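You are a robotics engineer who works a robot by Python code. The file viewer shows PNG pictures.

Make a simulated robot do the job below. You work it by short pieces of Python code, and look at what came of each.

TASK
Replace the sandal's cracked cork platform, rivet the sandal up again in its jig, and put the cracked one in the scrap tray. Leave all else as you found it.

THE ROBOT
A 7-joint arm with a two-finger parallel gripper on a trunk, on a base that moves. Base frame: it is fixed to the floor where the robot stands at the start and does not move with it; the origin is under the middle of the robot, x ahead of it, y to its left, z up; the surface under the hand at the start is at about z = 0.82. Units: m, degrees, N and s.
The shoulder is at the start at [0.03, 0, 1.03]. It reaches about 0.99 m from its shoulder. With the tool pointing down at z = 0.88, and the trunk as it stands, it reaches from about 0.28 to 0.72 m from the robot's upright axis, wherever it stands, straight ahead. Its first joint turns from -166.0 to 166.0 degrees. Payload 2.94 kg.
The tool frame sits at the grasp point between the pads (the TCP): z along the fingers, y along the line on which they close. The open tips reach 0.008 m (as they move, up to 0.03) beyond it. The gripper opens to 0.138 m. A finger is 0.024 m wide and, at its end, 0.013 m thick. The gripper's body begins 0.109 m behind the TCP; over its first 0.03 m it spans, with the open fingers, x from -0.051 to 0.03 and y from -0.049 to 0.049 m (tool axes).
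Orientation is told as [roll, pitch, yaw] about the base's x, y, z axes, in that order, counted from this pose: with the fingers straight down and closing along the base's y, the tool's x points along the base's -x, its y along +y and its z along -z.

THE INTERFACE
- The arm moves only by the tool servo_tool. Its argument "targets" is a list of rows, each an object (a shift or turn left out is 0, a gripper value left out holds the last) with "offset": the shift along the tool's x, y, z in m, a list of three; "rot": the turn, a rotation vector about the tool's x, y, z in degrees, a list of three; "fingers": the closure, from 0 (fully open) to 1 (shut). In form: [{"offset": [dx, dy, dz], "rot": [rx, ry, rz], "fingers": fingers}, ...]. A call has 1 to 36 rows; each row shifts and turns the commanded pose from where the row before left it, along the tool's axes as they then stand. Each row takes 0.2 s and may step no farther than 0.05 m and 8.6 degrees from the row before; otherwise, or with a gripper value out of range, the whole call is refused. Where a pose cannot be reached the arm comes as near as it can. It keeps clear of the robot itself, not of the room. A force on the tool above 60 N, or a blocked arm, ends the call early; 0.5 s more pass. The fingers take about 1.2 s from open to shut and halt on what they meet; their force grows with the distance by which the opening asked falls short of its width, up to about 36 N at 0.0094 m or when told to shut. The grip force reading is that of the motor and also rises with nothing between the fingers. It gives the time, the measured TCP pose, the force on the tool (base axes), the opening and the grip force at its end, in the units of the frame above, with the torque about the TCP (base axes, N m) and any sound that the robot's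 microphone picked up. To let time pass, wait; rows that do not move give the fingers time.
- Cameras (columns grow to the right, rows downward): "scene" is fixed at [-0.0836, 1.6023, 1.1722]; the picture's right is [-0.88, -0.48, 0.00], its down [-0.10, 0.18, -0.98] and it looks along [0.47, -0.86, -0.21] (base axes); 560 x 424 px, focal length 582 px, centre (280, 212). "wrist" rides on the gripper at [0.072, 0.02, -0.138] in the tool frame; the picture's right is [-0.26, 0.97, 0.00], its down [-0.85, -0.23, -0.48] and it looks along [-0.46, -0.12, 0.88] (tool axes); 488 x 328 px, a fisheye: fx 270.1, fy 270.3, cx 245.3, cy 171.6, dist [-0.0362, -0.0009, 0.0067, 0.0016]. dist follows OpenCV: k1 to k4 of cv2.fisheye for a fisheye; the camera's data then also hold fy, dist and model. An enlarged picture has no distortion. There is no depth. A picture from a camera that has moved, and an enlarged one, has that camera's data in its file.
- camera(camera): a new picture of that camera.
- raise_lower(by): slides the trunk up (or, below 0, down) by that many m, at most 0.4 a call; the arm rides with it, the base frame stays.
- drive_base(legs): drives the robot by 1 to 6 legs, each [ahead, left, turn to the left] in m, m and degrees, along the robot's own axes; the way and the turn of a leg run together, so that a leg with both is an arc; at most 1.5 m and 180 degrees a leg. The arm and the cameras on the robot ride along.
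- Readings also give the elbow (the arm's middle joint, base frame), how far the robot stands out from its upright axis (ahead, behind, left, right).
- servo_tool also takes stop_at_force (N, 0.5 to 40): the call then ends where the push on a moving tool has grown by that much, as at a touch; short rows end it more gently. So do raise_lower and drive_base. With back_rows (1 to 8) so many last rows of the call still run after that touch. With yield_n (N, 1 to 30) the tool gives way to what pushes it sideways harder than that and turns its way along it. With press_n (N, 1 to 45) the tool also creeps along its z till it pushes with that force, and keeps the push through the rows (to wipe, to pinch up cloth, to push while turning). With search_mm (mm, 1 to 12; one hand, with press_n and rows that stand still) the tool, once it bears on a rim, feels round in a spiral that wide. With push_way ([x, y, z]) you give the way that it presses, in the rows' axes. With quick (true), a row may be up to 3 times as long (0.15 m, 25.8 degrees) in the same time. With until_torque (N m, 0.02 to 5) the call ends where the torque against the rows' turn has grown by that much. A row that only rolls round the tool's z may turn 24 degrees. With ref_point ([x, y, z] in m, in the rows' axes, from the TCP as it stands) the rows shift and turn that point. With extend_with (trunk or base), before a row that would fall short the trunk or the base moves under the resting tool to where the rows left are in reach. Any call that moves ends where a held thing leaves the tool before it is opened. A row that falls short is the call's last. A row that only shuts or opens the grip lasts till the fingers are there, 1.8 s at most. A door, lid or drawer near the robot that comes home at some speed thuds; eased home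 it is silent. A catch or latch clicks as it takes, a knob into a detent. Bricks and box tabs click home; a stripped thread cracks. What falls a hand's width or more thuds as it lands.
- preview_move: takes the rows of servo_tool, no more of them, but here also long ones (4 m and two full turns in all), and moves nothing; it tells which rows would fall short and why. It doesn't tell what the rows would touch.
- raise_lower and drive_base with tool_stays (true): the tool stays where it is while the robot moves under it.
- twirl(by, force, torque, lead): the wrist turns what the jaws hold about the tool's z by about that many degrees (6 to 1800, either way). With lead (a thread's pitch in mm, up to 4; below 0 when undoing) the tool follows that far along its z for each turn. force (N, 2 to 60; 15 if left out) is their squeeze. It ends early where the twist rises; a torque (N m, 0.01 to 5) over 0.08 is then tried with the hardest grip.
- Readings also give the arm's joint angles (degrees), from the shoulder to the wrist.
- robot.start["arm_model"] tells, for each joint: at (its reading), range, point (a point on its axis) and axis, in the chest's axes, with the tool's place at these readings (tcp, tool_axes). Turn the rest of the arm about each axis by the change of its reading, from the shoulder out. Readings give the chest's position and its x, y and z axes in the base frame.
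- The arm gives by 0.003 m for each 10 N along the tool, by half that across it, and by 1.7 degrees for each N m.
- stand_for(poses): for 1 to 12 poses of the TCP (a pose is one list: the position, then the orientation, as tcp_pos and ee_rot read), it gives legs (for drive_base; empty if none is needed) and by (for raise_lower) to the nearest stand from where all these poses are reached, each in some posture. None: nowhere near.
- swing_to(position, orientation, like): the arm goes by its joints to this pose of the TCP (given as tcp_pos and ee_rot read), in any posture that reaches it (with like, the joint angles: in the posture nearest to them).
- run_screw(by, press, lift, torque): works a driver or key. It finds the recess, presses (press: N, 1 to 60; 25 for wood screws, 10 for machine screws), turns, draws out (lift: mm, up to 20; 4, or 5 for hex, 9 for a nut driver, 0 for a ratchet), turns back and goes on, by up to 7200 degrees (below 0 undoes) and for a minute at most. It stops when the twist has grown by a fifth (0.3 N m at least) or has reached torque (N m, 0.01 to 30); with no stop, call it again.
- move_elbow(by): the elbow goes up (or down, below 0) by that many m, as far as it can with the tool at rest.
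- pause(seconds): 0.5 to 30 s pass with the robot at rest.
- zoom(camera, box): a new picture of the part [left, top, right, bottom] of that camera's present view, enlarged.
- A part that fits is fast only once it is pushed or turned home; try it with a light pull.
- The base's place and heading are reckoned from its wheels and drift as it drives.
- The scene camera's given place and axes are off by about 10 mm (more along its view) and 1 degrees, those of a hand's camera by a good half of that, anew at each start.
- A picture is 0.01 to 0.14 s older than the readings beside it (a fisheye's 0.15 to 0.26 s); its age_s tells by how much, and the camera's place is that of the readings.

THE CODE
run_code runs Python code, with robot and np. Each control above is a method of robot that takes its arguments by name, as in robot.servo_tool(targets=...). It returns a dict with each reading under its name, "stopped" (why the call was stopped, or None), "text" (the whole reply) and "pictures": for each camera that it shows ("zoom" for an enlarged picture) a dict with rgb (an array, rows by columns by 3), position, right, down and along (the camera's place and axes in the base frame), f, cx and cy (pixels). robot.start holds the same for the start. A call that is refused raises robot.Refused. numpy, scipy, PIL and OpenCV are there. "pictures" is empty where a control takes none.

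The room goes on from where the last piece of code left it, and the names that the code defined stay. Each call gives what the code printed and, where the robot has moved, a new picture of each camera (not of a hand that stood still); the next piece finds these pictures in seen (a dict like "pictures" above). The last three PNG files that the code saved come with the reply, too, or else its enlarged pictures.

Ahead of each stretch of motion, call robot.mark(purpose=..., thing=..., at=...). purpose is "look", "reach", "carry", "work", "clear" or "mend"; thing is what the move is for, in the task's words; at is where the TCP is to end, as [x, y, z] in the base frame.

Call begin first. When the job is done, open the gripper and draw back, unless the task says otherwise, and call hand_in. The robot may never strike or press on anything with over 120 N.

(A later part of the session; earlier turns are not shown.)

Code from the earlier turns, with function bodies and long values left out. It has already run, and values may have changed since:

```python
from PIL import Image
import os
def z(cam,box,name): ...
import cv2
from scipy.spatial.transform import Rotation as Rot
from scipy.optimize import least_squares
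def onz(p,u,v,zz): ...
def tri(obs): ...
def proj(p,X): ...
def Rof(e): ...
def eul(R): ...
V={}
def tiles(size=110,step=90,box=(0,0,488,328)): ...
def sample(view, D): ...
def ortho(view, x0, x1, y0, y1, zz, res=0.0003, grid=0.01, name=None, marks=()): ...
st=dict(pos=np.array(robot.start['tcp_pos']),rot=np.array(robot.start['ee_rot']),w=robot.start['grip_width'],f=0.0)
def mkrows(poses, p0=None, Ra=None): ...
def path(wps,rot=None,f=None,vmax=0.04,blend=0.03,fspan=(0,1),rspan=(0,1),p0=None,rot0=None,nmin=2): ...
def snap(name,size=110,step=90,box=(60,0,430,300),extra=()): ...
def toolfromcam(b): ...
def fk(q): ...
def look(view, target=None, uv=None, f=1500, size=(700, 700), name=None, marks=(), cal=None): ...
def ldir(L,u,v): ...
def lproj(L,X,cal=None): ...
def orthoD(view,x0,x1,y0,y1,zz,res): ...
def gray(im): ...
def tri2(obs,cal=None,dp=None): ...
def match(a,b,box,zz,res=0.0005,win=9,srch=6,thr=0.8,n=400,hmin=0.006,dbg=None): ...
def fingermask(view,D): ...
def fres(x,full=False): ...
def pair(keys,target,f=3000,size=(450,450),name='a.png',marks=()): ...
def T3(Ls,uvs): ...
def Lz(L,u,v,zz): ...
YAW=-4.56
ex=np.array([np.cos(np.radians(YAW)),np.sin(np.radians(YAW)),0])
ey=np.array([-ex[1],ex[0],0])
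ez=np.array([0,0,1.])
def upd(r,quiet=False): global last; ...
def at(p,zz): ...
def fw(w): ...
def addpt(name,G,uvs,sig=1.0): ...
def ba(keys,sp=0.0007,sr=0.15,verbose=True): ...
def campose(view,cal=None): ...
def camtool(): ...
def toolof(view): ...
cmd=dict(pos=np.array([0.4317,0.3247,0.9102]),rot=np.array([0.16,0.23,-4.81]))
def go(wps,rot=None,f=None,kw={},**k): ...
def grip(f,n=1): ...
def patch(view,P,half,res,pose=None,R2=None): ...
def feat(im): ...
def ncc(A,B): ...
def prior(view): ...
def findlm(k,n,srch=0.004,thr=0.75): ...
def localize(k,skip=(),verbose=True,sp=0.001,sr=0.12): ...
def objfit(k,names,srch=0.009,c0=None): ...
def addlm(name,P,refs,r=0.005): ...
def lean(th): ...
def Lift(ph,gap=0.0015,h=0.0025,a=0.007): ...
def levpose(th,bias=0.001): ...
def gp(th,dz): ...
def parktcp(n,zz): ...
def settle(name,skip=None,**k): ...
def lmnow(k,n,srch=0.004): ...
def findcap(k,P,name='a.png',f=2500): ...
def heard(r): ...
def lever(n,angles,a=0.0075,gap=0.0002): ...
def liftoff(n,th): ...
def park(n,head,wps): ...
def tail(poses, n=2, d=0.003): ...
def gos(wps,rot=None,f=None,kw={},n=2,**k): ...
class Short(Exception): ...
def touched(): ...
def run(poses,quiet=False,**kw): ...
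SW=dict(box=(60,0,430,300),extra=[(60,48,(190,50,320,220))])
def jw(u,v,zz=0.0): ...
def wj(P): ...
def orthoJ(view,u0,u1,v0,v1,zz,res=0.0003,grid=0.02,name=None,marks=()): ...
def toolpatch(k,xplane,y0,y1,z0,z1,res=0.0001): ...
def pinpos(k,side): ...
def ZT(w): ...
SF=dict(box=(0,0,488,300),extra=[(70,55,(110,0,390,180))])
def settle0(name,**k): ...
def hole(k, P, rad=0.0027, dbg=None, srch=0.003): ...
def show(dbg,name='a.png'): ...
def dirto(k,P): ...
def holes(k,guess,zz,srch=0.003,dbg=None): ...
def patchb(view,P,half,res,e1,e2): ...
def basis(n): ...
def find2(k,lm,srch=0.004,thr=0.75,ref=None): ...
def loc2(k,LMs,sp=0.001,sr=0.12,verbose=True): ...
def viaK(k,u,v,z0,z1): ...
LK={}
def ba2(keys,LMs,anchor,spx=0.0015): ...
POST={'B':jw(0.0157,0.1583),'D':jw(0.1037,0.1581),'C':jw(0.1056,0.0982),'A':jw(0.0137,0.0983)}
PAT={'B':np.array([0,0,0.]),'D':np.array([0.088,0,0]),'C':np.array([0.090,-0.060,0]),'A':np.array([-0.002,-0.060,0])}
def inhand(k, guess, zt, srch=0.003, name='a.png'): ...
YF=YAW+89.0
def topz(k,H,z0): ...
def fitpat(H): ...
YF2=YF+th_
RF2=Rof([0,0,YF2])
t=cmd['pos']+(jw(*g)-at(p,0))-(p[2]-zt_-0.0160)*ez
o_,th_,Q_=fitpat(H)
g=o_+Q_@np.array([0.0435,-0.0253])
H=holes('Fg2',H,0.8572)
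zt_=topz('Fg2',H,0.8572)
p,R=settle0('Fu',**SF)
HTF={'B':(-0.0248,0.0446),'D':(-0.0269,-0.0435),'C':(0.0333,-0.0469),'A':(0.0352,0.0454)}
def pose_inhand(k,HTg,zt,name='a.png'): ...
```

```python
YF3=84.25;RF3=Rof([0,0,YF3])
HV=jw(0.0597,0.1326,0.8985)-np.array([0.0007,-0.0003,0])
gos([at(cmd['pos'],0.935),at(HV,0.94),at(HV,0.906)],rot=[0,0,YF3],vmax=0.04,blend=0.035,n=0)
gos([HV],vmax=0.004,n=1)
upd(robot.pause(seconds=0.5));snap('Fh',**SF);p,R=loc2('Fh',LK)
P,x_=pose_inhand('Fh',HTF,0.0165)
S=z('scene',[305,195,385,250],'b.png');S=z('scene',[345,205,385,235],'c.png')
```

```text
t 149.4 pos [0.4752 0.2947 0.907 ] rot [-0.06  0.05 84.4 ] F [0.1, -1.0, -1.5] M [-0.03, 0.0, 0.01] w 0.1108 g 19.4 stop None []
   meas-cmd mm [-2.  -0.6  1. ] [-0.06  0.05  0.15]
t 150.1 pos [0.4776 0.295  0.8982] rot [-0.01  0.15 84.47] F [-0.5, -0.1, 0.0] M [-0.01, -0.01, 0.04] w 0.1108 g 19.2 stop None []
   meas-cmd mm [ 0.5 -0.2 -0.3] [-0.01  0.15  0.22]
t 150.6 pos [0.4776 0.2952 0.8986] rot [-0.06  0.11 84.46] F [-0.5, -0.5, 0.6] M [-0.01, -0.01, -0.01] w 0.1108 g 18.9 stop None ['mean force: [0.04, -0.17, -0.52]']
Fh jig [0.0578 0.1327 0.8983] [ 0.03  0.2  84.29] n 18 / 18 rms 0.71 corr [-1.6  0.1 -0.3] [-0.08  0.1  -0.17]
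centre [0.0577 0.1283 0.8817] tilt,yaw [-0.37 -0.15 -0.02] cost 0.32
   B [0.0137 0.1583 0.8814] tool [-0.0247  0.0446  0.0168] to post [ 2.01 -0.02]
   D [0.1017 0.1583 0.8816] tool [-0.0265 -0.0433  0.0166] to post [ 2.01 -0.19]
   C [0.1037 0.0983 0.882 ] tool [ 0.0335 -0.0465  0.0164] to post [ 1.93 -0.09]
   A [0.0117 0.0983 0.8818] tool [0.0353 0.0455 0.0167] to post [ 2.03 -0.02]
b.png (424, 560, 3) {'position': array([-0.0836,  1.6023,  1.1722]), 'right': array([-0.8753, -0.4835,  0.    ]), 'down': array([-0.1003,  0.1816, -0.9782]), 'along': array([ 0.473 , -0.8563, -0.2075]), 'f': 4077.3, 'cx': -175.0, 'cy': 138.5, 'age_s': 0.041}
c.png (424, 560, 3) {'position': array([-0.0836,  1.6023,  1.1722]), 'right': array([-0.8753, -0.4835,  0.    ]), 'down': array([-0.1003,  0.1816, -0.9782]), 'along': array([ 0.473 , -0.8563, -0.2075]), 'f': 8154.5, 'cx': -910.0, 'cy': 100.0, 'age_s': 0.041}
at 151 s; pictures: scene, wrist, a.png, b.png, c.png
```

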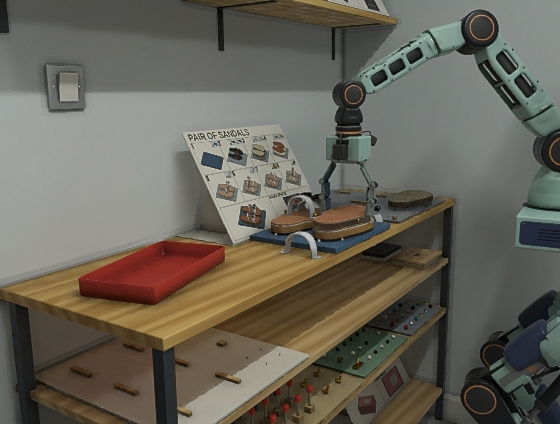

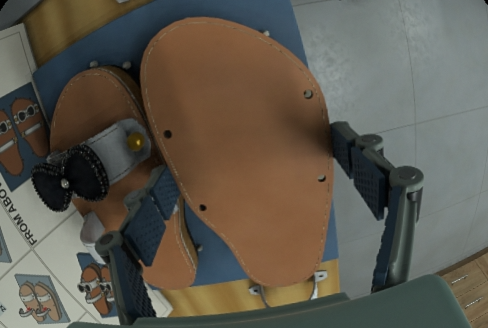

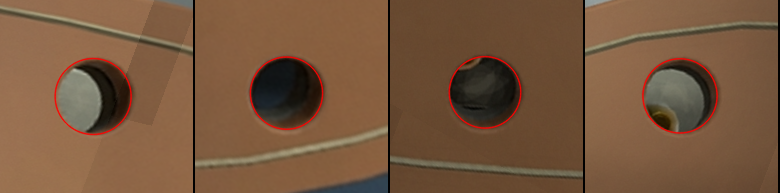

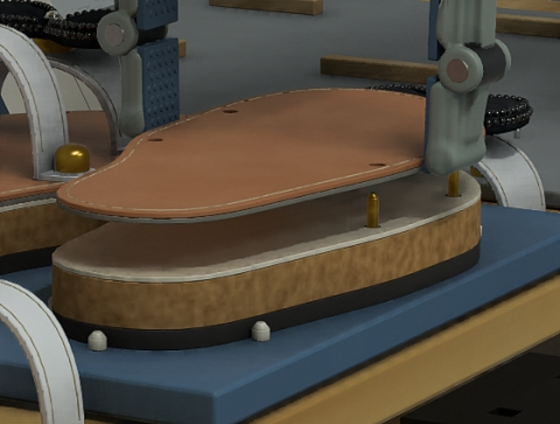

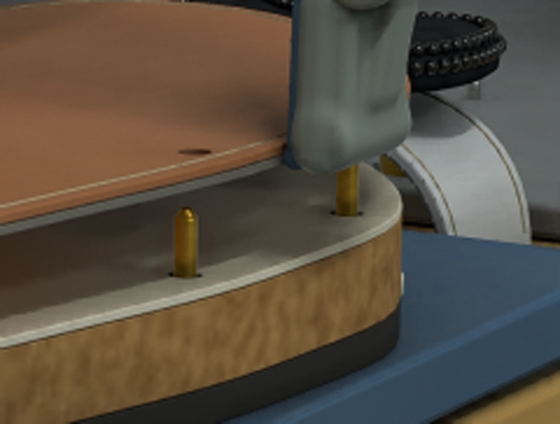

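```python
d=0.0017*ex
go([cmd['pos']+d-0.0015*ez,cmd['pos']+d-0.0125*ez],vmax=0.003,blend=0.001,kw=dict(stop_at_force=2.5))
upd(robot.pause(seconds=0.5));snap('Fd',**SF);p,R=loc2('Fd',LK)
P,x_=pose_inhand('Fd',HTF,0.0165)
S=z('scene',[305,195,385,250],'b.png');S=z('scene',[345,205,385,235],'c.png')
```

```text
t 152.3 pos [0.4783 0.2952 0.8913] rot [-0.19  0.19 84.45] F [-0.7, -0.4, -0.2] M [-0.04, -0.03, -0.03] w 0.1108 g 19.5 stop stopped in row 6: the force on the tool changed by as much as was asked; the commanded pose now lies on the row's line, as far along as the tool got ["stopped in row 6: the force on the tool changed by as much as was asked; the commanded pose now lies on the row's line, as far along as the tool got"]
   meas-cmd mm [-0.6  0.1 -0.3] [-0.19  0.19  0.2 ]
t 152.8 pos [0.4782 0.2952 0.8913] rot [-0.18  0.19 84.45] F [-1.7, 0.4, 0.3] M [-0.02, -0.06, -0.03] w 0.1108 g 19.4 stop None ['mean force: [0.17, 0.21, 0.08]']
Fd jig [0.0596 0.133  0.8913] [-0.01  0.18 84.28] n 17 / 18 rms 0.59 corr [-0.4  0.1 -0.1] [ 0.02  0.17 -0.17]
centre [0.0595 0.1286 0.8746] tilt,yaw [-0.31 -0.02 -0.02] cost 0.43
   B [0.0156 0.1586 0.8745] tool [-0.0248  0.0446  0.0167] to post [ 0.15 -0.33]
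   D [0.1036 0.1586 0.8745] tool [-0.0266 -0.0434  0.0167] to post [ 0.15 -0.5 ]
   C [0.1055 0.0986 0.8748] tool [ 0.0334 -0.0466  0.0166] to post [ 0.06 -0.4 ]
   A [0.0135 0.0986 0.8748] tool [0.0352 0.0454 0.0166] to post [ 0.16 -0.33]
b.png (424, 560, 3) {'position': array([-0.0836,  1.6023,  1.1722]), 'right': array([-0.8753, -0.4835,  0.    ]), 'down': array([-0.1003,  0.1816, -0.9782]), 'along': array([ 0.473 , -0.8563, -0.2075]), 'f': 4077.3, 'cx': -175.0, 'cy': 138.5, 'age_s': 0.039}
c.png (424, 560, 3) {'position': array([-0.0836,  1.6023,  1.1722]), 'right': array([-0.8753, -0.4835,  0.    ]), 'down': array([-0.1003,  0.1816, -0.9782]), 'along': array([ 0.473 , -0.8563, -0.2075]), 'f': 8154.5, 'cx': -910.0, 'cy': 100.0, 'age_s': 0.039}
at 153 s; pictures: scene, wrist, a.png, b.png, c.png
```

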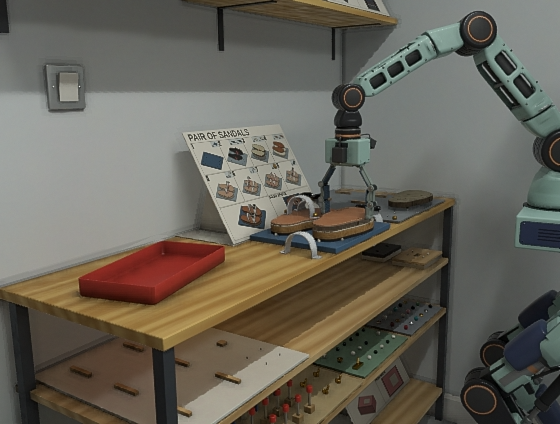

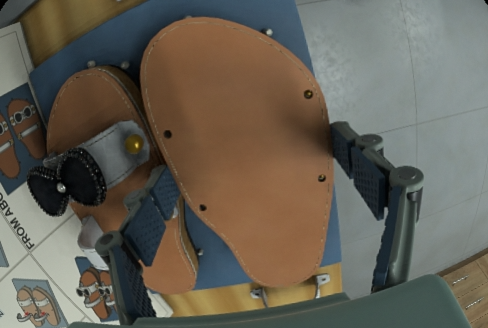

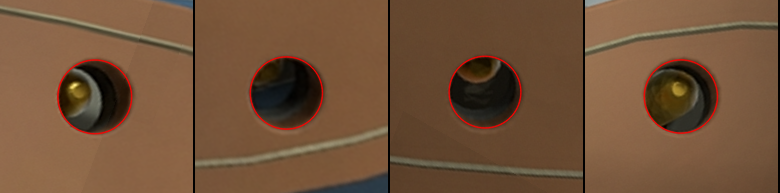

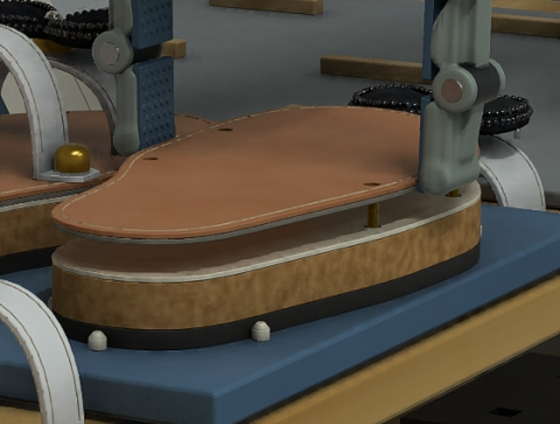

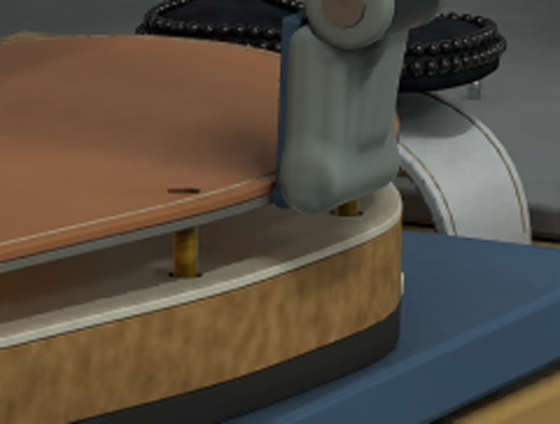

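```python
d=-0.0007*ex
go([cmd['pos']+d-0.0005*ez,cmd['pos']+d-0.0054*ez],vmax=0.002,blend=0.0005,kw=dict(stop_at_force=4))
upd(robot.pause(seconds=0.5));snap('Fd2',**SF);p,R=loc2('Fd2',LK)
P,x_=pose_inhand('Fd2',HTF,0.0165)
S=z('scene',[305,195,385,250],'b.png')
```

```text
t 154.1 pos [0.4782 0.2954 0.8844] rot [-0.08  0.1  84.38] F [0.0, 0.6, 0.6] M [0.0, 0.01, 0.02] w 0.1108 g 19.3 stop None []
   meas-cmd mm [ 0.1  0.3 -1.8] [-0.08  0.1   0.13]
t 154.6 pos [0.4783 0.2954 0.8844] rot [-0.07  0.08 84.37] F [0.0, 0.1, -0.6] M [0.01, 0.02, -0.05] w 0.1108 g 19.8 stop None ['mean force: [0.05, 0.25, -0.21]']
Fd2 jig [0.0595 0.1334 0.8847] [ 0.04  0.13 84.3 ] n 18 / 18 rms 0.86 corr [-0.6  0.3  0.3] [-0.04  0.11 -0.08]
centre [0.0593 0.129  0.8682] tilt,yaw [-0.29 -0.1  -0.05] cost 0.24
   B [0.0153 0.1591 0.868 ] tool [-0.0248  0.0446  0.0167] to post [ 0.36 -0.76]
   D [0.1033 0.159  0.8681] tool [-0.0265 -0.0434  0.0165] to post [ 0.36 -0.89]
   C [0.1053 0.099  0.8684] tool [ 0.0334 -0.0465  0.0163] to post [ 0.32 -0.78]
   A [0.0133 0.0991 0.8683] tool [0.0352 0.0455 0.0165] to post [ 0.41 -0.76]
b.png (424, 560, 3) {'position': array([-0.0836,  1.6023,  1.1722]), 'right': array([-0.8753, -0.4835,  0.    ]), 'down': array([-0.1003,  0.1816, -0.9782]), 'along': array([ 0.473 , -0.8563, -0.2075]), 'f': 4077.3, 'cx': -175.0, 'cy': 138.5, 'age_s': 0.042}
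at 155 s; pictures: scene, wrist, a.png, b.png
```

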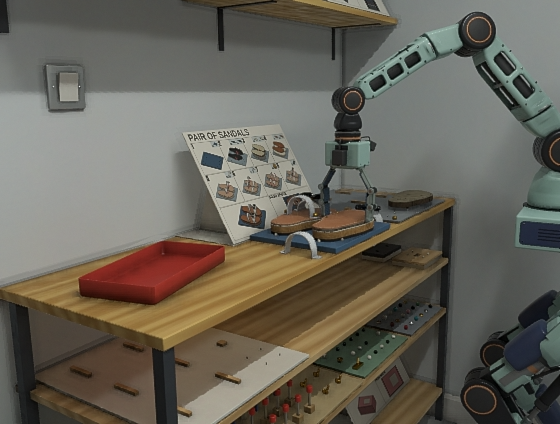

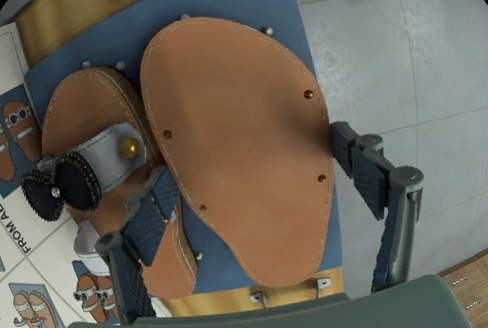

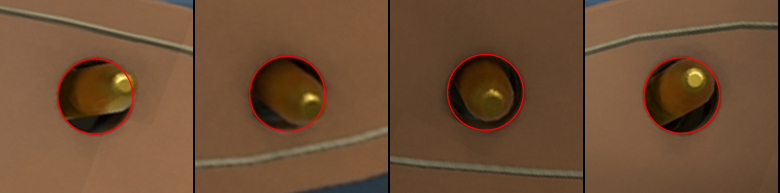

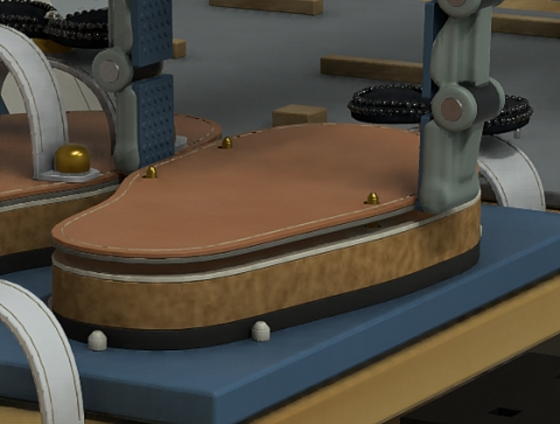

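```python
robot.mark(purpose='clear',thing='footbed',at=list(at(cmd['pos'],0.94)))
grip(fw(0.1155))
upd(robot.pause(seconds=0.5));snap('Fr',**SF);p,R=loc2('Fr',LK)
P,x_=pose_inhand('Fr',HTF,0.021)
S=z('scene',[305,195,385,250],'b.png')
def tips(k,names='BDCA',zz=0.8722,name='c.png'):
    im=np.hstack([patchb(V[k],at(POST[n],zz),60,0.00008,ex,ey) for n in names]);im=cv2.resize(im,None,fx=2,fy=2,interpolation=cv2.INTER_CUBIC)
    for j in range(len(names)): cv2.drawMarker(im,(j*242+121,121),(255,0,0),cv2.MARKER_CROSS,9,1)
    Image.fromarray(im).save(name)
tips('Fr')
```

```text
t 155.2 pos [0.4783 0.2954 0.8845] rot [-0.07  0.08 84.36] F [-0.4, 0.4, 0.3] M [0.01, -0.02, -0.01] w 0.1155 g 0.1 stop None ['mean force: [-0.11, -0.56, 0.04]']
   meas-cmd mm [ 0.2  0.2 -1.7] [-0.07  0.08  0.11]
t 155.7 pos [0.4783 0.2954 0.8844] rot [-0.07  0.08 84.37] F [0.4, -0.8, -0.7] M [0.0, -0.01, -0.01] w 0.1155 g 0.0 stop None ['mean force: [-0.1, 0.13, -0.14]']
Fr jig [0.0595 0.1333 0.8847] [ 0.05  0.13 84.3 ] n 17 / 18 rms 0.66 corr [-0.6  0.3  0.3] [-0.03  0.12 -0.07]
centre [0.0592 0.1287 0.864 ] tilt,yaw [-0.26 -0.28 -0.18] cost 0.02
   B [0.0153 0.1589 0.8637] tool [-0.0247  0.0446  0.021 ] to post [ 0.37 -0.58]
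   D [0.1033 0.1586 0.8641] tool [-0.0262 -0.0433  0.0205] to post [ 0.37 -0.51]
   C [0.1051 0.0986 0.8644] tool [ 0.0338 -0.0463  0.0204] to post [ 0.46 -0.4 ]
   A [0.0131 0.0989 0.8639] tool [0.0353 0.0456 0.0209] to post [ 0.56 -0.59]
b.png (424, 560, 3) {'position': array([-0.0836,  1.6023,  1.1722]), 'right': array([-0.8753, -0.4835,  0.    ]), 'down': array([-0.1003,  0.1816, -0.9782]), 'along': array([ 0.473 , -0.8563, -0.2075]), 'f': 4077.3, 'cx': -175.0, 'cy': 138.5, 'age_s': 0.048}
at 156 s; pictures: scene, wrist, a.png, b.png, c.png
```

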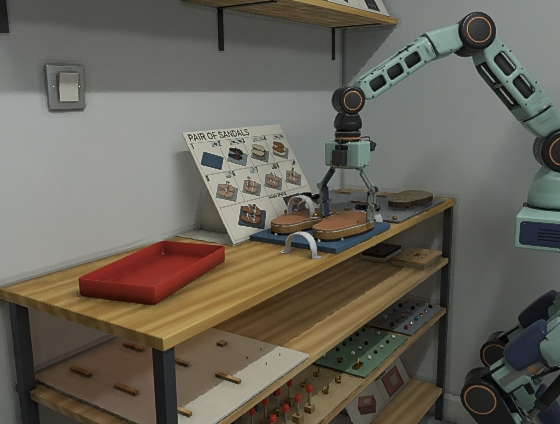

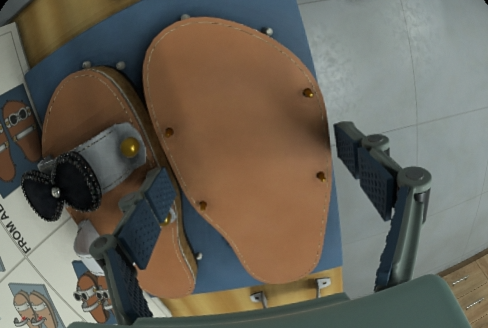

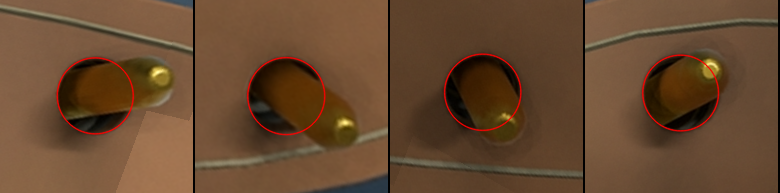

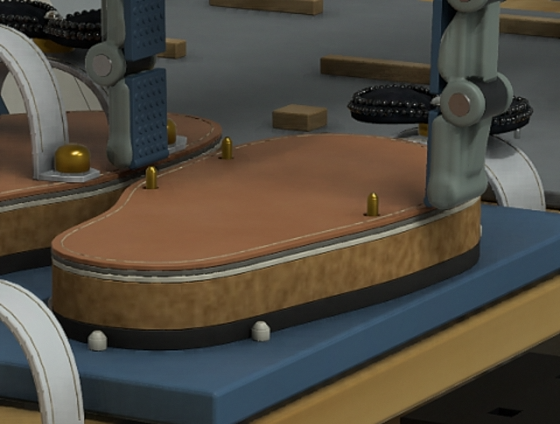

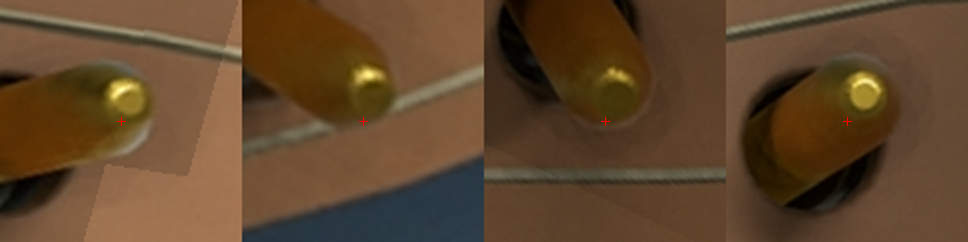

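```python
POST={'B':jw(0.0147,0.1586),'D':jw(0.1026,0.1584),'C':jw(0.1044,0.0987),'A':jw(0.0126,0.0990)}
TT=np.array([0.4862,0.1296,0.8695])
robot.mark(purpose='reach',thing='toe strap',at=list(TT))
gos([at(cmd['pos'],0.955),at(TT,0.955),at(TT,0.905)],rot=[0,0,YAW],f=fw(0.054),vmax=0.04,blend=0.03,rspan=(0.2,0.87),fspan=(0.22,0.75),n=0)
gos([TT],vmax=0.012,n=2)
p,R=settle0('T2',**SW)
def strap_hole(k,g,zt,dbg=None,srch=0.004):
    p,R=toolof(V[k]);Q,r=hole(k,p+R@np.array([g[0],g[1],zt]),rad=0.0029,dbg=dbg,srch=srch);t=R.T@(Q-p);print(k,'hole jig',wj(Q),'r',round(r,4),'tool',t);return Q,t
dbg=[]
for k in ['Tg','Tu','Tp0','Tp','T2']: strap_hole(k,(0.046,0.0),0.0467,dbg)
show(dbg,'b.png')
def tlook(keys,tp,f=1300,size=(600,750),name='a.png'):
    ims=[];Ls=[]
    for k in keys:
        p,R=toolof(V[k]);L=look(V[k],target=p+R@np.array(tp),f=f,size=size,name='_t.png');L['k']=k;Ls.append(L);ims.append(np.array(Image.open('_t.png')))
    os.remove('_t.png');Image.fromarray(np.hstack(ims)).save(name);return Ls
Ls=tlook(['Tp','T2'],(0.01,0,0.025))
```

```text
t 159.9 pos [0.4865 0.1293 0.9031] rot [-0.11  0.3  -4.66] F [-0.5, 0.2, -0.8] M [0.01, 0.0, 0.0] w 0.0535 g 0.0 stop None []
   meas-cmd mm [ 0.3 -0.3 -1.9] [-0.11  0.3  -0.1 ]
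t 161.3 pos [0.486  0.1302 0.869 ] rot [-0.09  0.18 -4.73] F [0.5, -0.9, 0.2] M [0.01, 0.0, 0.0] w 0.0535 g 0.1 stop None ['mean force: [-0.02, 0.12, -0.15]']
   meas-cmd mm [-0.2  0.6 -0.5] [-0.09  0.18 -0.17]
    ['mean force: [-0.05, 0.3, -0.35]'] [-0.02, -0.02, -0.02] 0.0535
T2 read [0.4857 0.1298 0.8698] [-0.08  0.17 -4.73] jig [ 0.0806 -0.0314  0.8698] read-cmd [-0.5  0.2  0.3]
Tg hole jig [0.0136 0.0984 0.8662] r 0.0029 tool [ 0.0462 -0.0001  0.0467]
Tu hole jig [0.0131 0.0997 0.8796] r 0.0028 tool [ 0.0463 -0.0001  0.0467]
Tp0 hole jig [ 0.0355 -0.0319  0.8211] r 0.0029 tool [ 0.0462 -0.0001  0.0467]
Tp hole jig [ 0.0353 -0.0315  0.8209] r 0.0029 tool [0.0463 0.0001 0.0467]
T2 hole jig [ 0.0346 -0.0307  0.8232] r 0.0029 tool [0.0459 0.0006 0.0467]
at 162 s; pictures: scene, wrist, b.png, a.png
```

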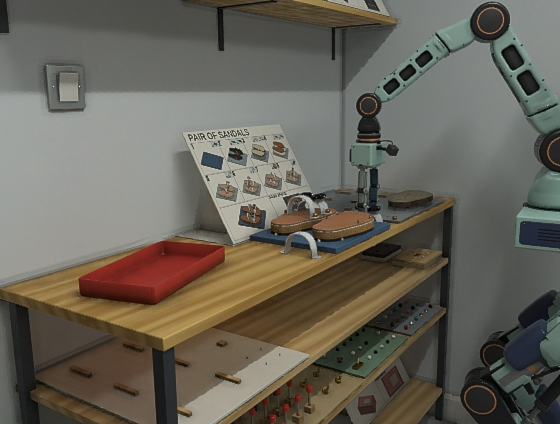

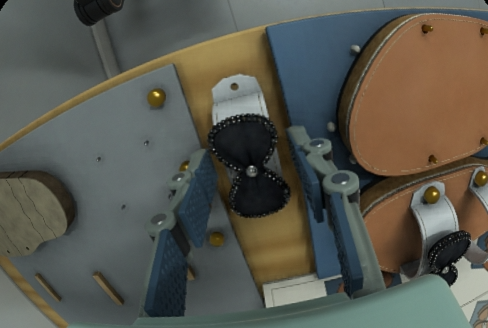

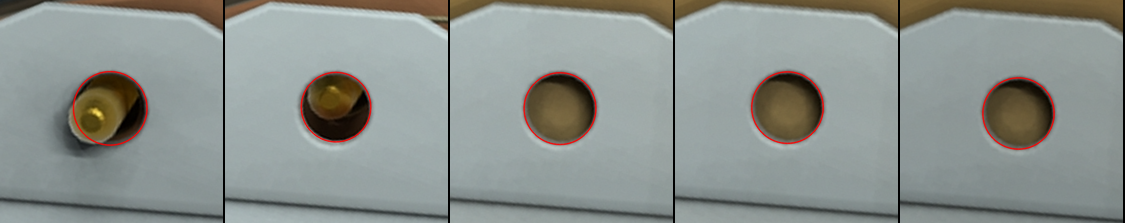

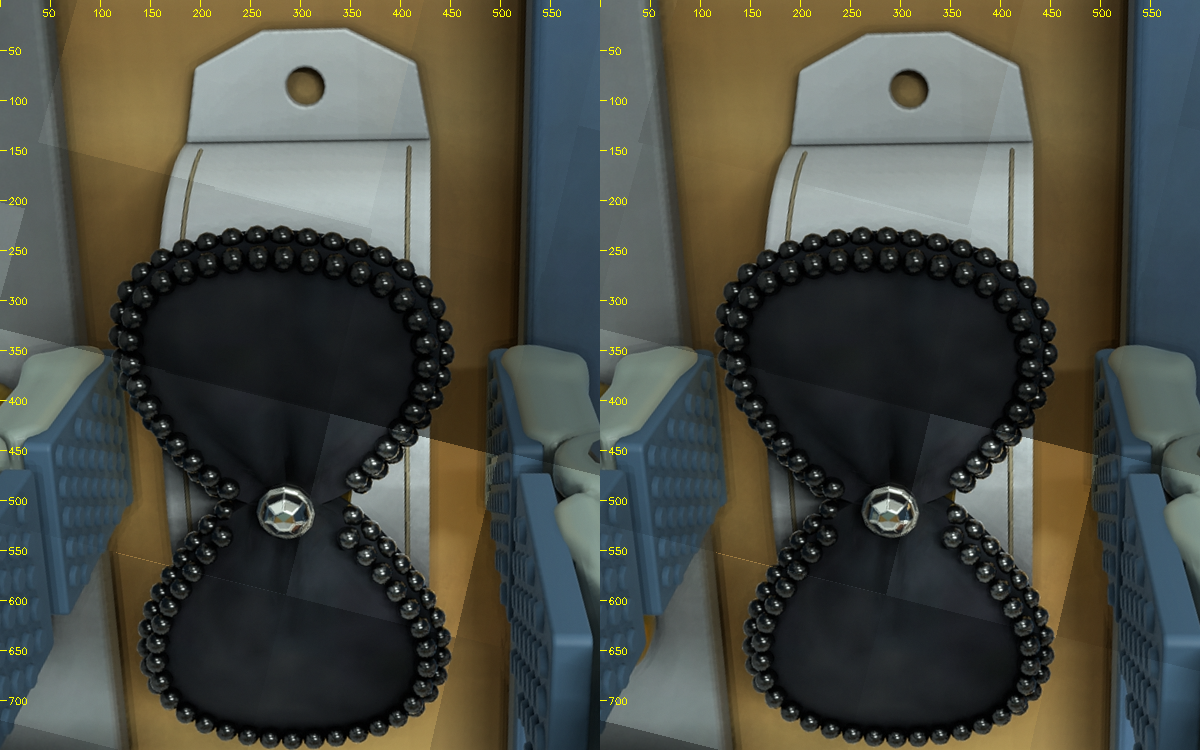

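```python
grip(fw(0.029))
mid=(POST['A']+POST['C'])/2;yT=YAW+np.degrees(np.arctan2(wj(POST['C'])[1]-wj(POST['A'])[1],0.092));print(mid,yT)
HV=at(mid,0.9255)
robot.mark(purpose='carry',thing='toe strap',at=list(at(HV,0.913)))
gos([at(cmd['pos'],0.94),at(HV,0.943),at(HV,0.932)],rot=[0,0,yT+0.1],vmax=0.035,blend=0.02,n=0)
gos([HV],vmax=0.003,n=1)
p,R=settle('Th',**SW)
dbg=[];Q,t_=strap_hole('Th',(0.046,0.0),0.047,dbg);show(dbg,'a.png')
tips('Th','ABD',name='c.png')
S=z('scene',[335,195,385,233],'b.png')
```

```text
t 162.6 pos [0.4859 0.1301 0.8693] rot [-0.08  0.15 -4.74] F [-0.6, 0.0, 1.1] M [-0.03, 0.01, -0.07] w 0.0356 g 22.3 stop None ['mean force: [-0.13, 0.07, -0.06]']
   meas-cmd mm [-0.3  0.5 -0.2] [-0.08  0.15 -0.18]
[0.474  0.2614 0.    ] -4.7468334014147855
t 164.7 pos [0.4736 0.26   0.9312] rot [-0.03  0.1  -4.71] F [0.8, 0.3, 0.2] M [0.0, -0.02, 0.0] w 0.0356 g 22.5 stop None []
   meas-cmd mm [-0.4 -1.4 -0.8] [-0.03  0.1  -0.07]
t 165.7 pos [0.4733 0.2623 0.9249] rot [ 0.01 -0.01 -4.64] F [-0.3, 0.6, 0.4] M [-0.04, 0.02, -0.01] w 0.0356 g 22.6 stop None []
   meas-cmd mm [-0.7  0.9 -0.6] [ 0.01 -0.01  0.  ]
    ['mean force: [-0.23, 0.14, -0.1]'] [-0.02, -0.01, -0.02] 0.0356
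Th seen [0.474  0.2622 0.9243] [-0.04 -0.13 -4.62] n 9 / 11 rms 0.75 corr [ 0.8 -0.  -0.7] [-0.06 -0.13  0.04] seen-cmd [ 0.1  0.8 -1.2]
Th hole jig [0.0126 0.0996 0.8772] r 0.0028 tool [0.046 0.    0.047]
b.png (424, 560, 3) {'position': array([-0.0836,  1.6023,  1.1722]), 'right': array([-0.8753, -0.4835,  0.    ]), 'down': array([-0.1003,  0.1816, -0.9782]), 'along': array([ 0.473 , -0.8563, -0.2075]), 'f': 6499.1, 'cx': -612.6, 'cy': 189.7, 'age_s': 0.032}
at 166 s; pictures: scene, wrist, a.png, c.png, b.png
```

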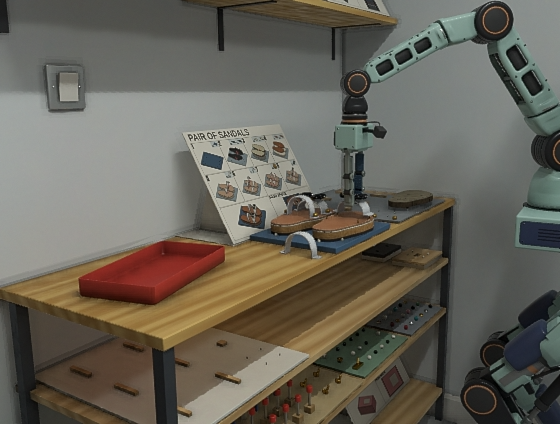

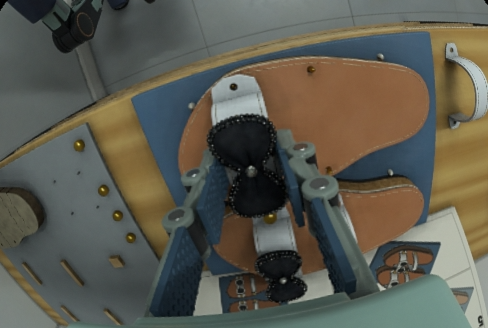

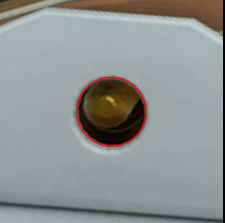

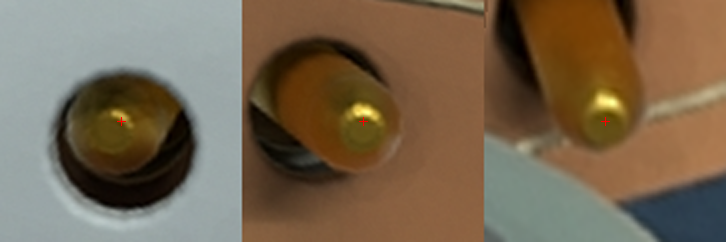

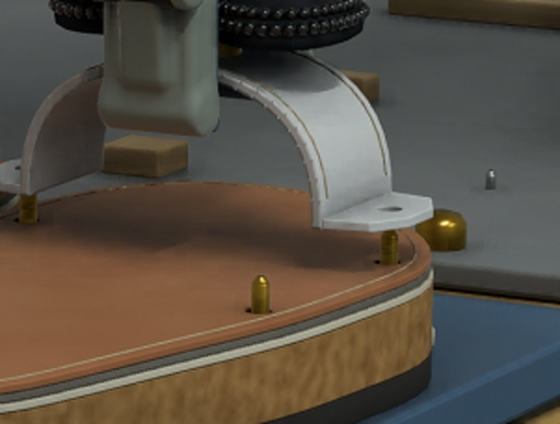

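```python
d=0.0003*ex-0.0009*ey
go([cmd['pos']+d-0.001*ez,cmd['pos']+d-0.015*ez],rot=[0,0,cmd['rot'][2]-0.1],vmax=0.003,blend=0.001,kw=dict(stop_at_force=4))
p,R=settle('Td',**SW)
dbg=[];Q,t_=strap_hole('Td',(0.046,0.0),0.047,dbg);show(dbg,'a.png')
S=z('scene',[322,195,382,235],'b.png')
```

```text
t 168.1 pos [0.474  0.2615 0.9142] rot [ 0.07  0.13 -4.58] F [0.5, -0.4, -1.0] M [0.02, 0.05, -0.01] w 0.0356 g 22.8 stop stopped in row 7: the force on the tool changed by as much as was asked; the commanded pose now lies on the row's line, as far along as the tool got ["stopped in row 7: the force on the tool changed by as much as was asked; the commanded pose now lies on the row's line, as far along as the tool got"]
   meas-cmd mm [-0.2  1.   0.4] [0.07 0.13 0.15]
    ['mean force: [-0.13, 0.15, 0.33]'] [0.0, 0.01, 0.0] 0.0356
Td seen [0.4746 0.2612 0.9143] [-0.07 -0.07 -4.59] n 9 / 11 rms 0.68 corr [ 0.6 -0.4  0.1] [-0.17 -0.18 -0.  ] seen-cmd [0.4 0.7 0.5]
Td hole jig [0.0134 0.0986 0.8672] r 0.003 tool [ 0.0458 -0.      0.047 ]
b.png (424, 560, 3) {'position': array([-0.0836,  1.6023,  1.1722]), 'right': array([-0.8753, -0.4835,  0.    ]), 'down': array([-0.1003,  0.1816, -0.9782]), 'along': array([ 0.473 , -0.8563, -0.2075]), 'f': 5436.3, 'cx': -392.0, 'cy': 184.0, 'age_s': 0.046}
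at 169 s; pictures: scene, wrist, a.png, b.png
```

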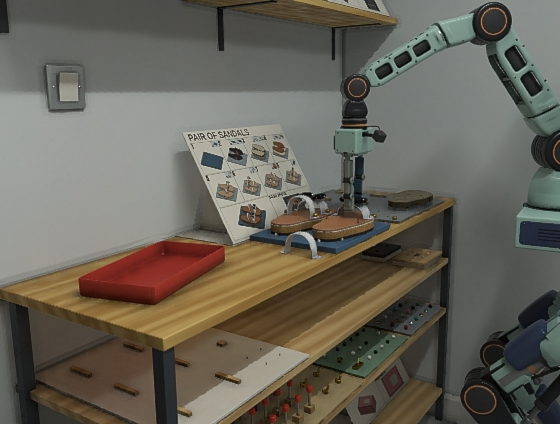

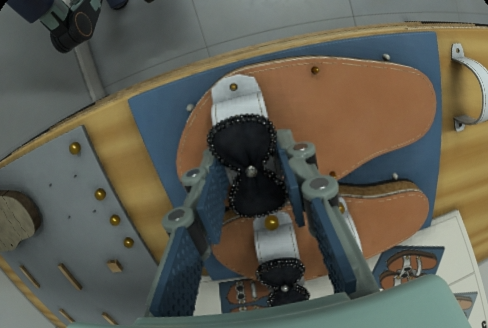

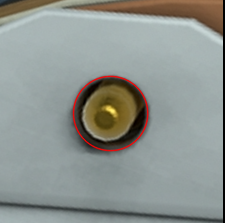

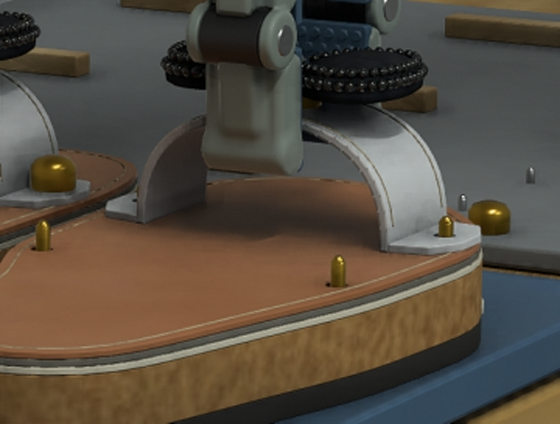

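```python
robot.mark(purpose='clear',thing='toe strap',at=list(at(cmd['pos'],0.95)))
grip(fw(0.052))
h1,h2=LK['ih1']['X'],LK['ih2']['X'];yI=np.degrees(np.arctan2((h2-h1)[1],(h2-h1)[0]));TI=at((h1+h2)/2,0.8885);print(TI,yI,np.linalg.norm(h2-h1))
robot.mark(purpose='reach',thing='instep strap',at=list(TI))
gos([at(cmd['pos'],0.957),[0.49,0.44,0.945],at(TI,0.92),at(TI,0.903)],rot=[0,0,yI],f=fw(0.038),vmax=0.04,blend=0.03,fspan=(0.3,0.7),n=0)
gos([TI],vmax=0.006,n=2)
p,R=settle0('I2',**SW)
dbg=[]
for k in ['Ig','Iu','I2']: strap_hole(k,(0.0445,0.0),0.0665,dbg)
show(dbg,'b.png')
Ls=tlook(['Iu','I2'],(0.01,0,0.05),size=(500,750))
```

```text
t 169.3 pos [0.4741 0.2615 0.9142] rot [ 0.09  0.13 -4.59] F [-0.4, -0.6, -0.5] M [0.0, -0.01, -0.03] w 0.0521 g 0.0 stop None ['mean force: [-0.05, 0.16, 0.18]']
   meas-cmd mm [-0.1  1.1  0.4] [0.09 0.13 0.14]
[0.5005 0.5006 0.8885] -3.306955256023055 0.0872879823024609
t 171.9 pos [0.5004 0.5011 0.9006] rot [ 0.03 -0.09 -3.4 ] F [-0.4, -1.5, -0.1] M [0.03, 0.01, 0.02] w 0.0376 g 0.1 stop None []
   meas-cmd mm [-0.1  0.5 -2.4] [ 0.03 -0.09 -0.09]
t 173.2 pos [0.5008 0.5006 0.8882] rot [ 0.14 -0.2  -3.5 ] F [-0.4, 0.0, -1.0] M [0.0, -0.01, 0.01] w 0.0376 g 0.2 stop None ['mean force: [0.07, 0.19, 0.04]']
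   meas-cmd mm [ 0.4  0.  -0.3] [ 0.14 -0.2  -0.19]
    ['mean force: [-0.22, 0.2, 0.08]'] [-0.02, -0.01, -0.03] 0.0376
I2 read [0.5009 0.501  0.8881] [ 0.14 -0.2  -3.49] jig [0.0663 0.3399 0.8881] read-cmd [ 0.4  0.4 -0.4]
Ig hole jig [0.0155 0.1585 0.8658] r 0.0029 tool [0.0455 0.0008 0.0665]
Iu hole jig [0.0147 0.157  0.8792] r 0.0028 tool [0.0456 0.0009 0.0665]
I2 hole jig [0.0223 0.3406 0.8215] r 0.0029 tool [0.0442 0.0014 0.0665]
at 174 s; pictures: scene, wrist, b.png, a.png
```

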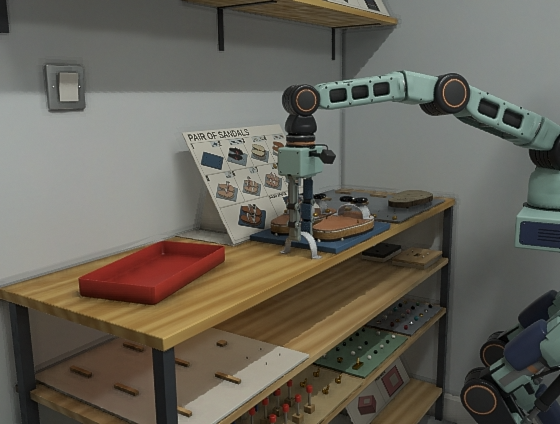

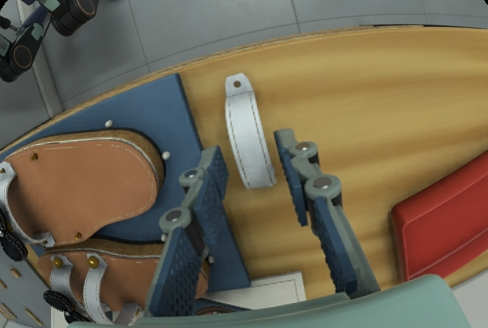

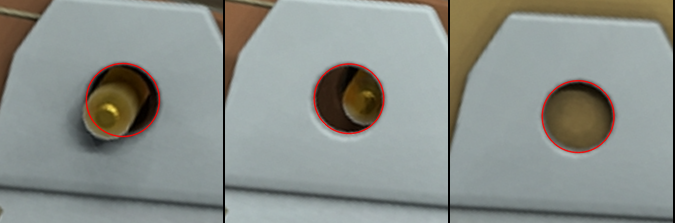

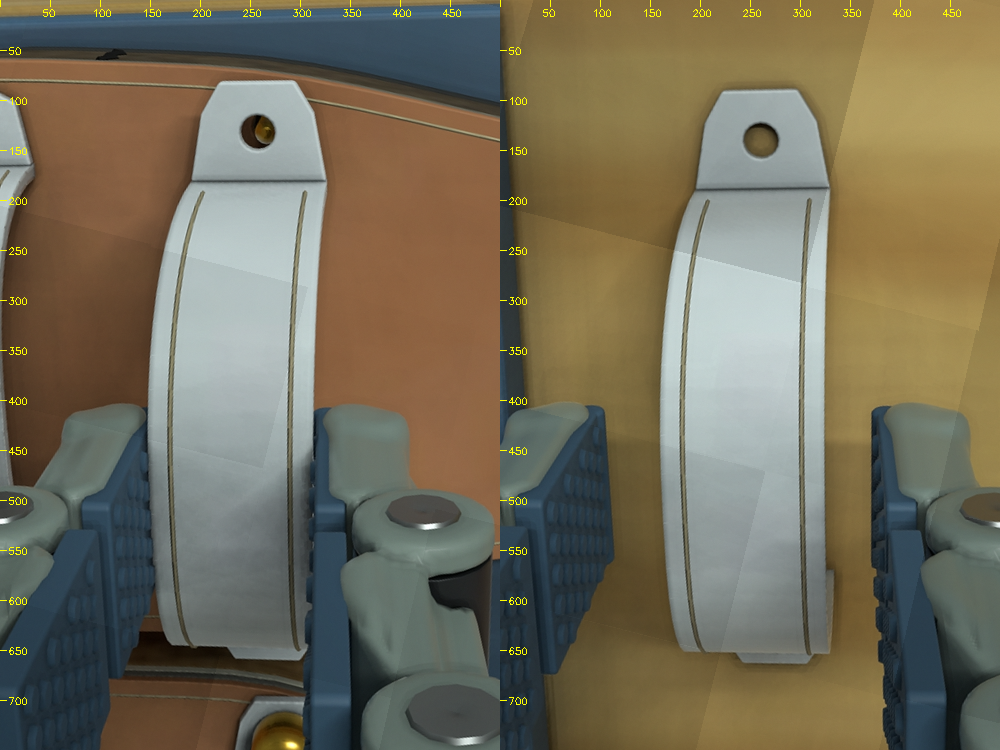

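```python
RI=Rof(cmd['rot']);t=cmd['pos']+0.0013*ey
run([(t,RI,fw(0.032)),(t,RI,fw(0.028))]);grip(fw(0.015))
assert abs(st['w']-0.022)<0.002
mid=(POST['B']+POST['D'])/2+0.0002*ex;yT=YAW+np.degrees(np.arctan2(-0.0003,0.088));print(mid,yT)
HV=at(mid,0.9445)
robot.mark(purpose='carry',thing='instep strap',at=list(at(HV,0.932)))
gos([at(cmd['pos'],0.93)-0.002*ex-0.002*ey,[0.494,0.465,0.962],at(HV,0.965),at(HV,0.951)],rot=[0,0,yT],vmax=0.035,blend=0.02,n=0)
gos([HV],vmax=0.003,n=1)
p,R=settle('Ih',**SW)
dbg=[];Q,t_=strap_hole('Ih',(0.0445,0.0),0.0665,dbg);show(dbg,'a.png')
Ls=tlook(['Iu','Ih'],(0.01,0,0.05),size=(500,750),name='a.png')
tips('Ih','BA',name='c.png')
S=z('scene',[318,195,372,236],'b.png')
```

```text
t 174.3 pos [0.5006 0.5018 0.8881] rot [ 0.13 -0.03 -3.39] F [0.2, -0.4, 0.0] M [0.02, -0.02, -0.01] w 0.0274 g 0.0 stop None []
   meas-cmd mm [-0.  -0.1 -0.4] [ 0.13 -0.03 -0.08]
t 174.8 pos [0.5014 0.5027 0.8894] rot [ 0.18 -0.15 -3.39] F [-0.7, -0.1, 0.0] M [-0.02, 0.0, 0.03] w 0.0215 g 23.4 stop None ['mean force: [0.03, -0.16, 0.01]']
   meas-cmd mm [0.8 0.7 0.9] [ 0.18 -0.15 -0.08]
[0.4791 0.3208 0.    ] -4.755325764384117
t 177.0 pos [0.4782 0.319  0.9508] rot [-0.11  0.18 -4.82] F [-0.1, 0.5, -0.6] M [0.02, 0.03, 0.02] w 0.0215 g 22.8 stop None []
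   meas-cmd mm [-0.9 -1.8 -0.2] [-0.11  0.18 -0.06]
t 178.0 pos [0.4786 0.3197 0.9441] rot [ 0.08  0.16 -4.79] F [0.7, 0.3, -0.7] M [-0.02, -0.02, 0.03] w 0.0215 g 22.9 stop None []
   meas-cmd mm [-0.5 -1.1 -0.4] [ 0.08  0.16 -0.03]
    ['mean force: [-0.02, 0.36, -0.15]'] [-0.05, -0.05, 0.0] 0.0215
Ih seen [0.4792 0.3206 0.9447] [-0.02  0.04 -4.78] n 10 / 12 rms 0.6 corr [0.6 0.8 0.5] [-0.12 -0.11  0.  ] seen-cmd [ 0.2 -0.3  0.2]
Ih hole jig [0.014  0.1593 0.8782] r 0.0028 tool [0.045  0.0009 0.0665]
b.png (424, 560, 3) {'position': array([-0.0836,  1.6023,  1.1722]), 'right': array([-0.8753, -0.4835,  0.    ]), 'down': array([-0.1003,  0.1816, -0.9782]), 'along': array([ 0.473 , -0.8563, -0.2075]), 'f': 6023.5, 'cx': -392.2, 'cy': 175.8, 'age_s': 0.019}
at 179 s; pictures: scene, wrist, a.png, c.png, b.png
```

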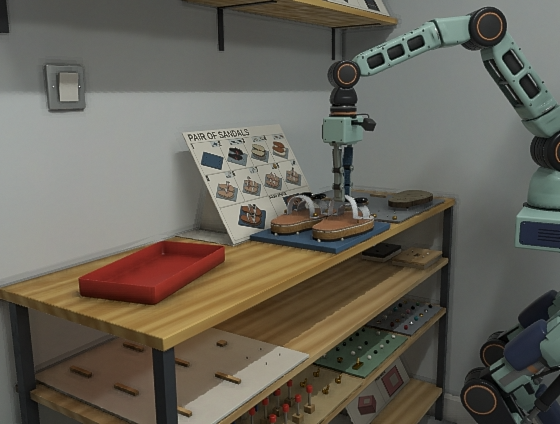

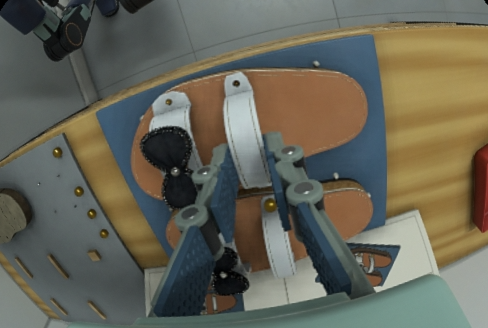

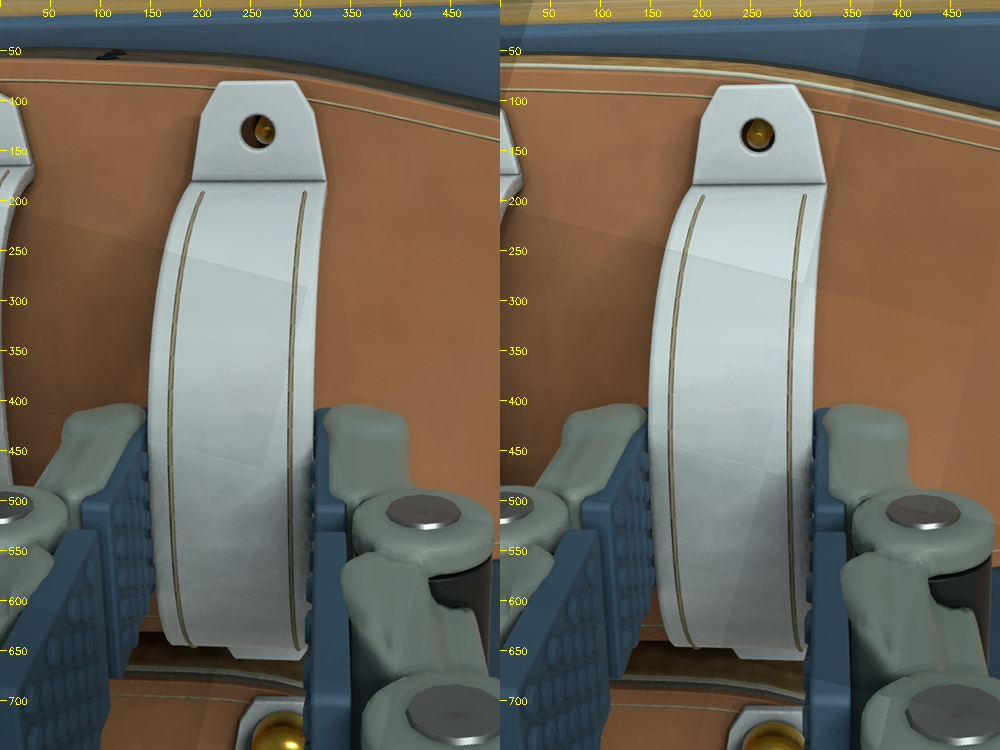

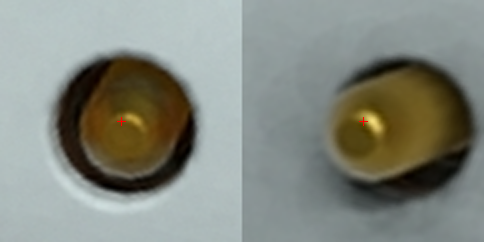

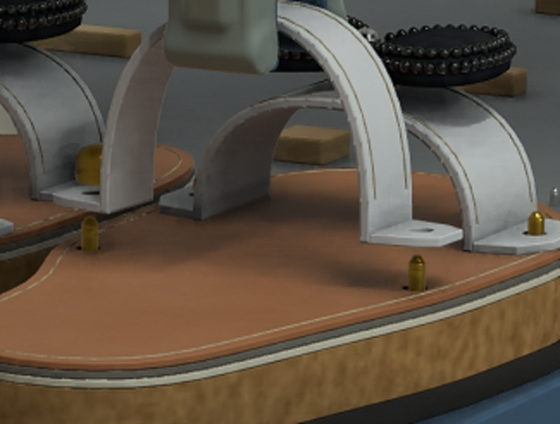

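```python
Lq=pair(['Ih','Iu','Ig'],at(POST['D'],0.875)+0.004*ex,f=4000,size=(500,300),name='a.png')
S=z('scene',[318,205,343,224],'b.png');S2=z('scene',[346,208,371,227],'c.png')
for Sx,n in [(S,'D'),(S2,'B')]:
    P0=at(POST[n],0.872);print(n,[np.round(proj(Sx,P0+d)-proj(Sx,P0),2) for d in (0.001*ex,0.001*ey,0.001*ez)])
```

```text
b.png (424, 560, 3) {'position': array([-0.0836,  1.6023,  1.1722]), 'right': array([-0.8753, -0.4835,  0.    ]), 'down': array([-0.1003,  0.1816, -0.9782]), 'along': array([ 0.473 , -0.8563, -0.2075]), 'f': 9319.4, 'cx': -528.0, 'cy': 172.0, 'age_s': 0.019}
c.png (424, 560, 3) {'position': array([-0.0836,  1.6023,  1.1722]), 'right': array([-0.8753, -0.4835,  0.    ]), 'down': array([-0.1003,  0.1816, -0.9782]), 'along': array([ 0.473 , -0.8563, -0.2075]), 'f': 9319.4, 'cx': -976.0, 'cy': 124.0, 'age_s': 0.019}
D [array([-5.58, -0.73]), array([-3.22,  1.11]), array([ 0.08, -6.29])]
B [array([-5.96, -0.78]), array([-3.03,  1.19]), array([ 0.16, -6.49])]
at 179 s; pictures: a.png, b.png, c.png
```

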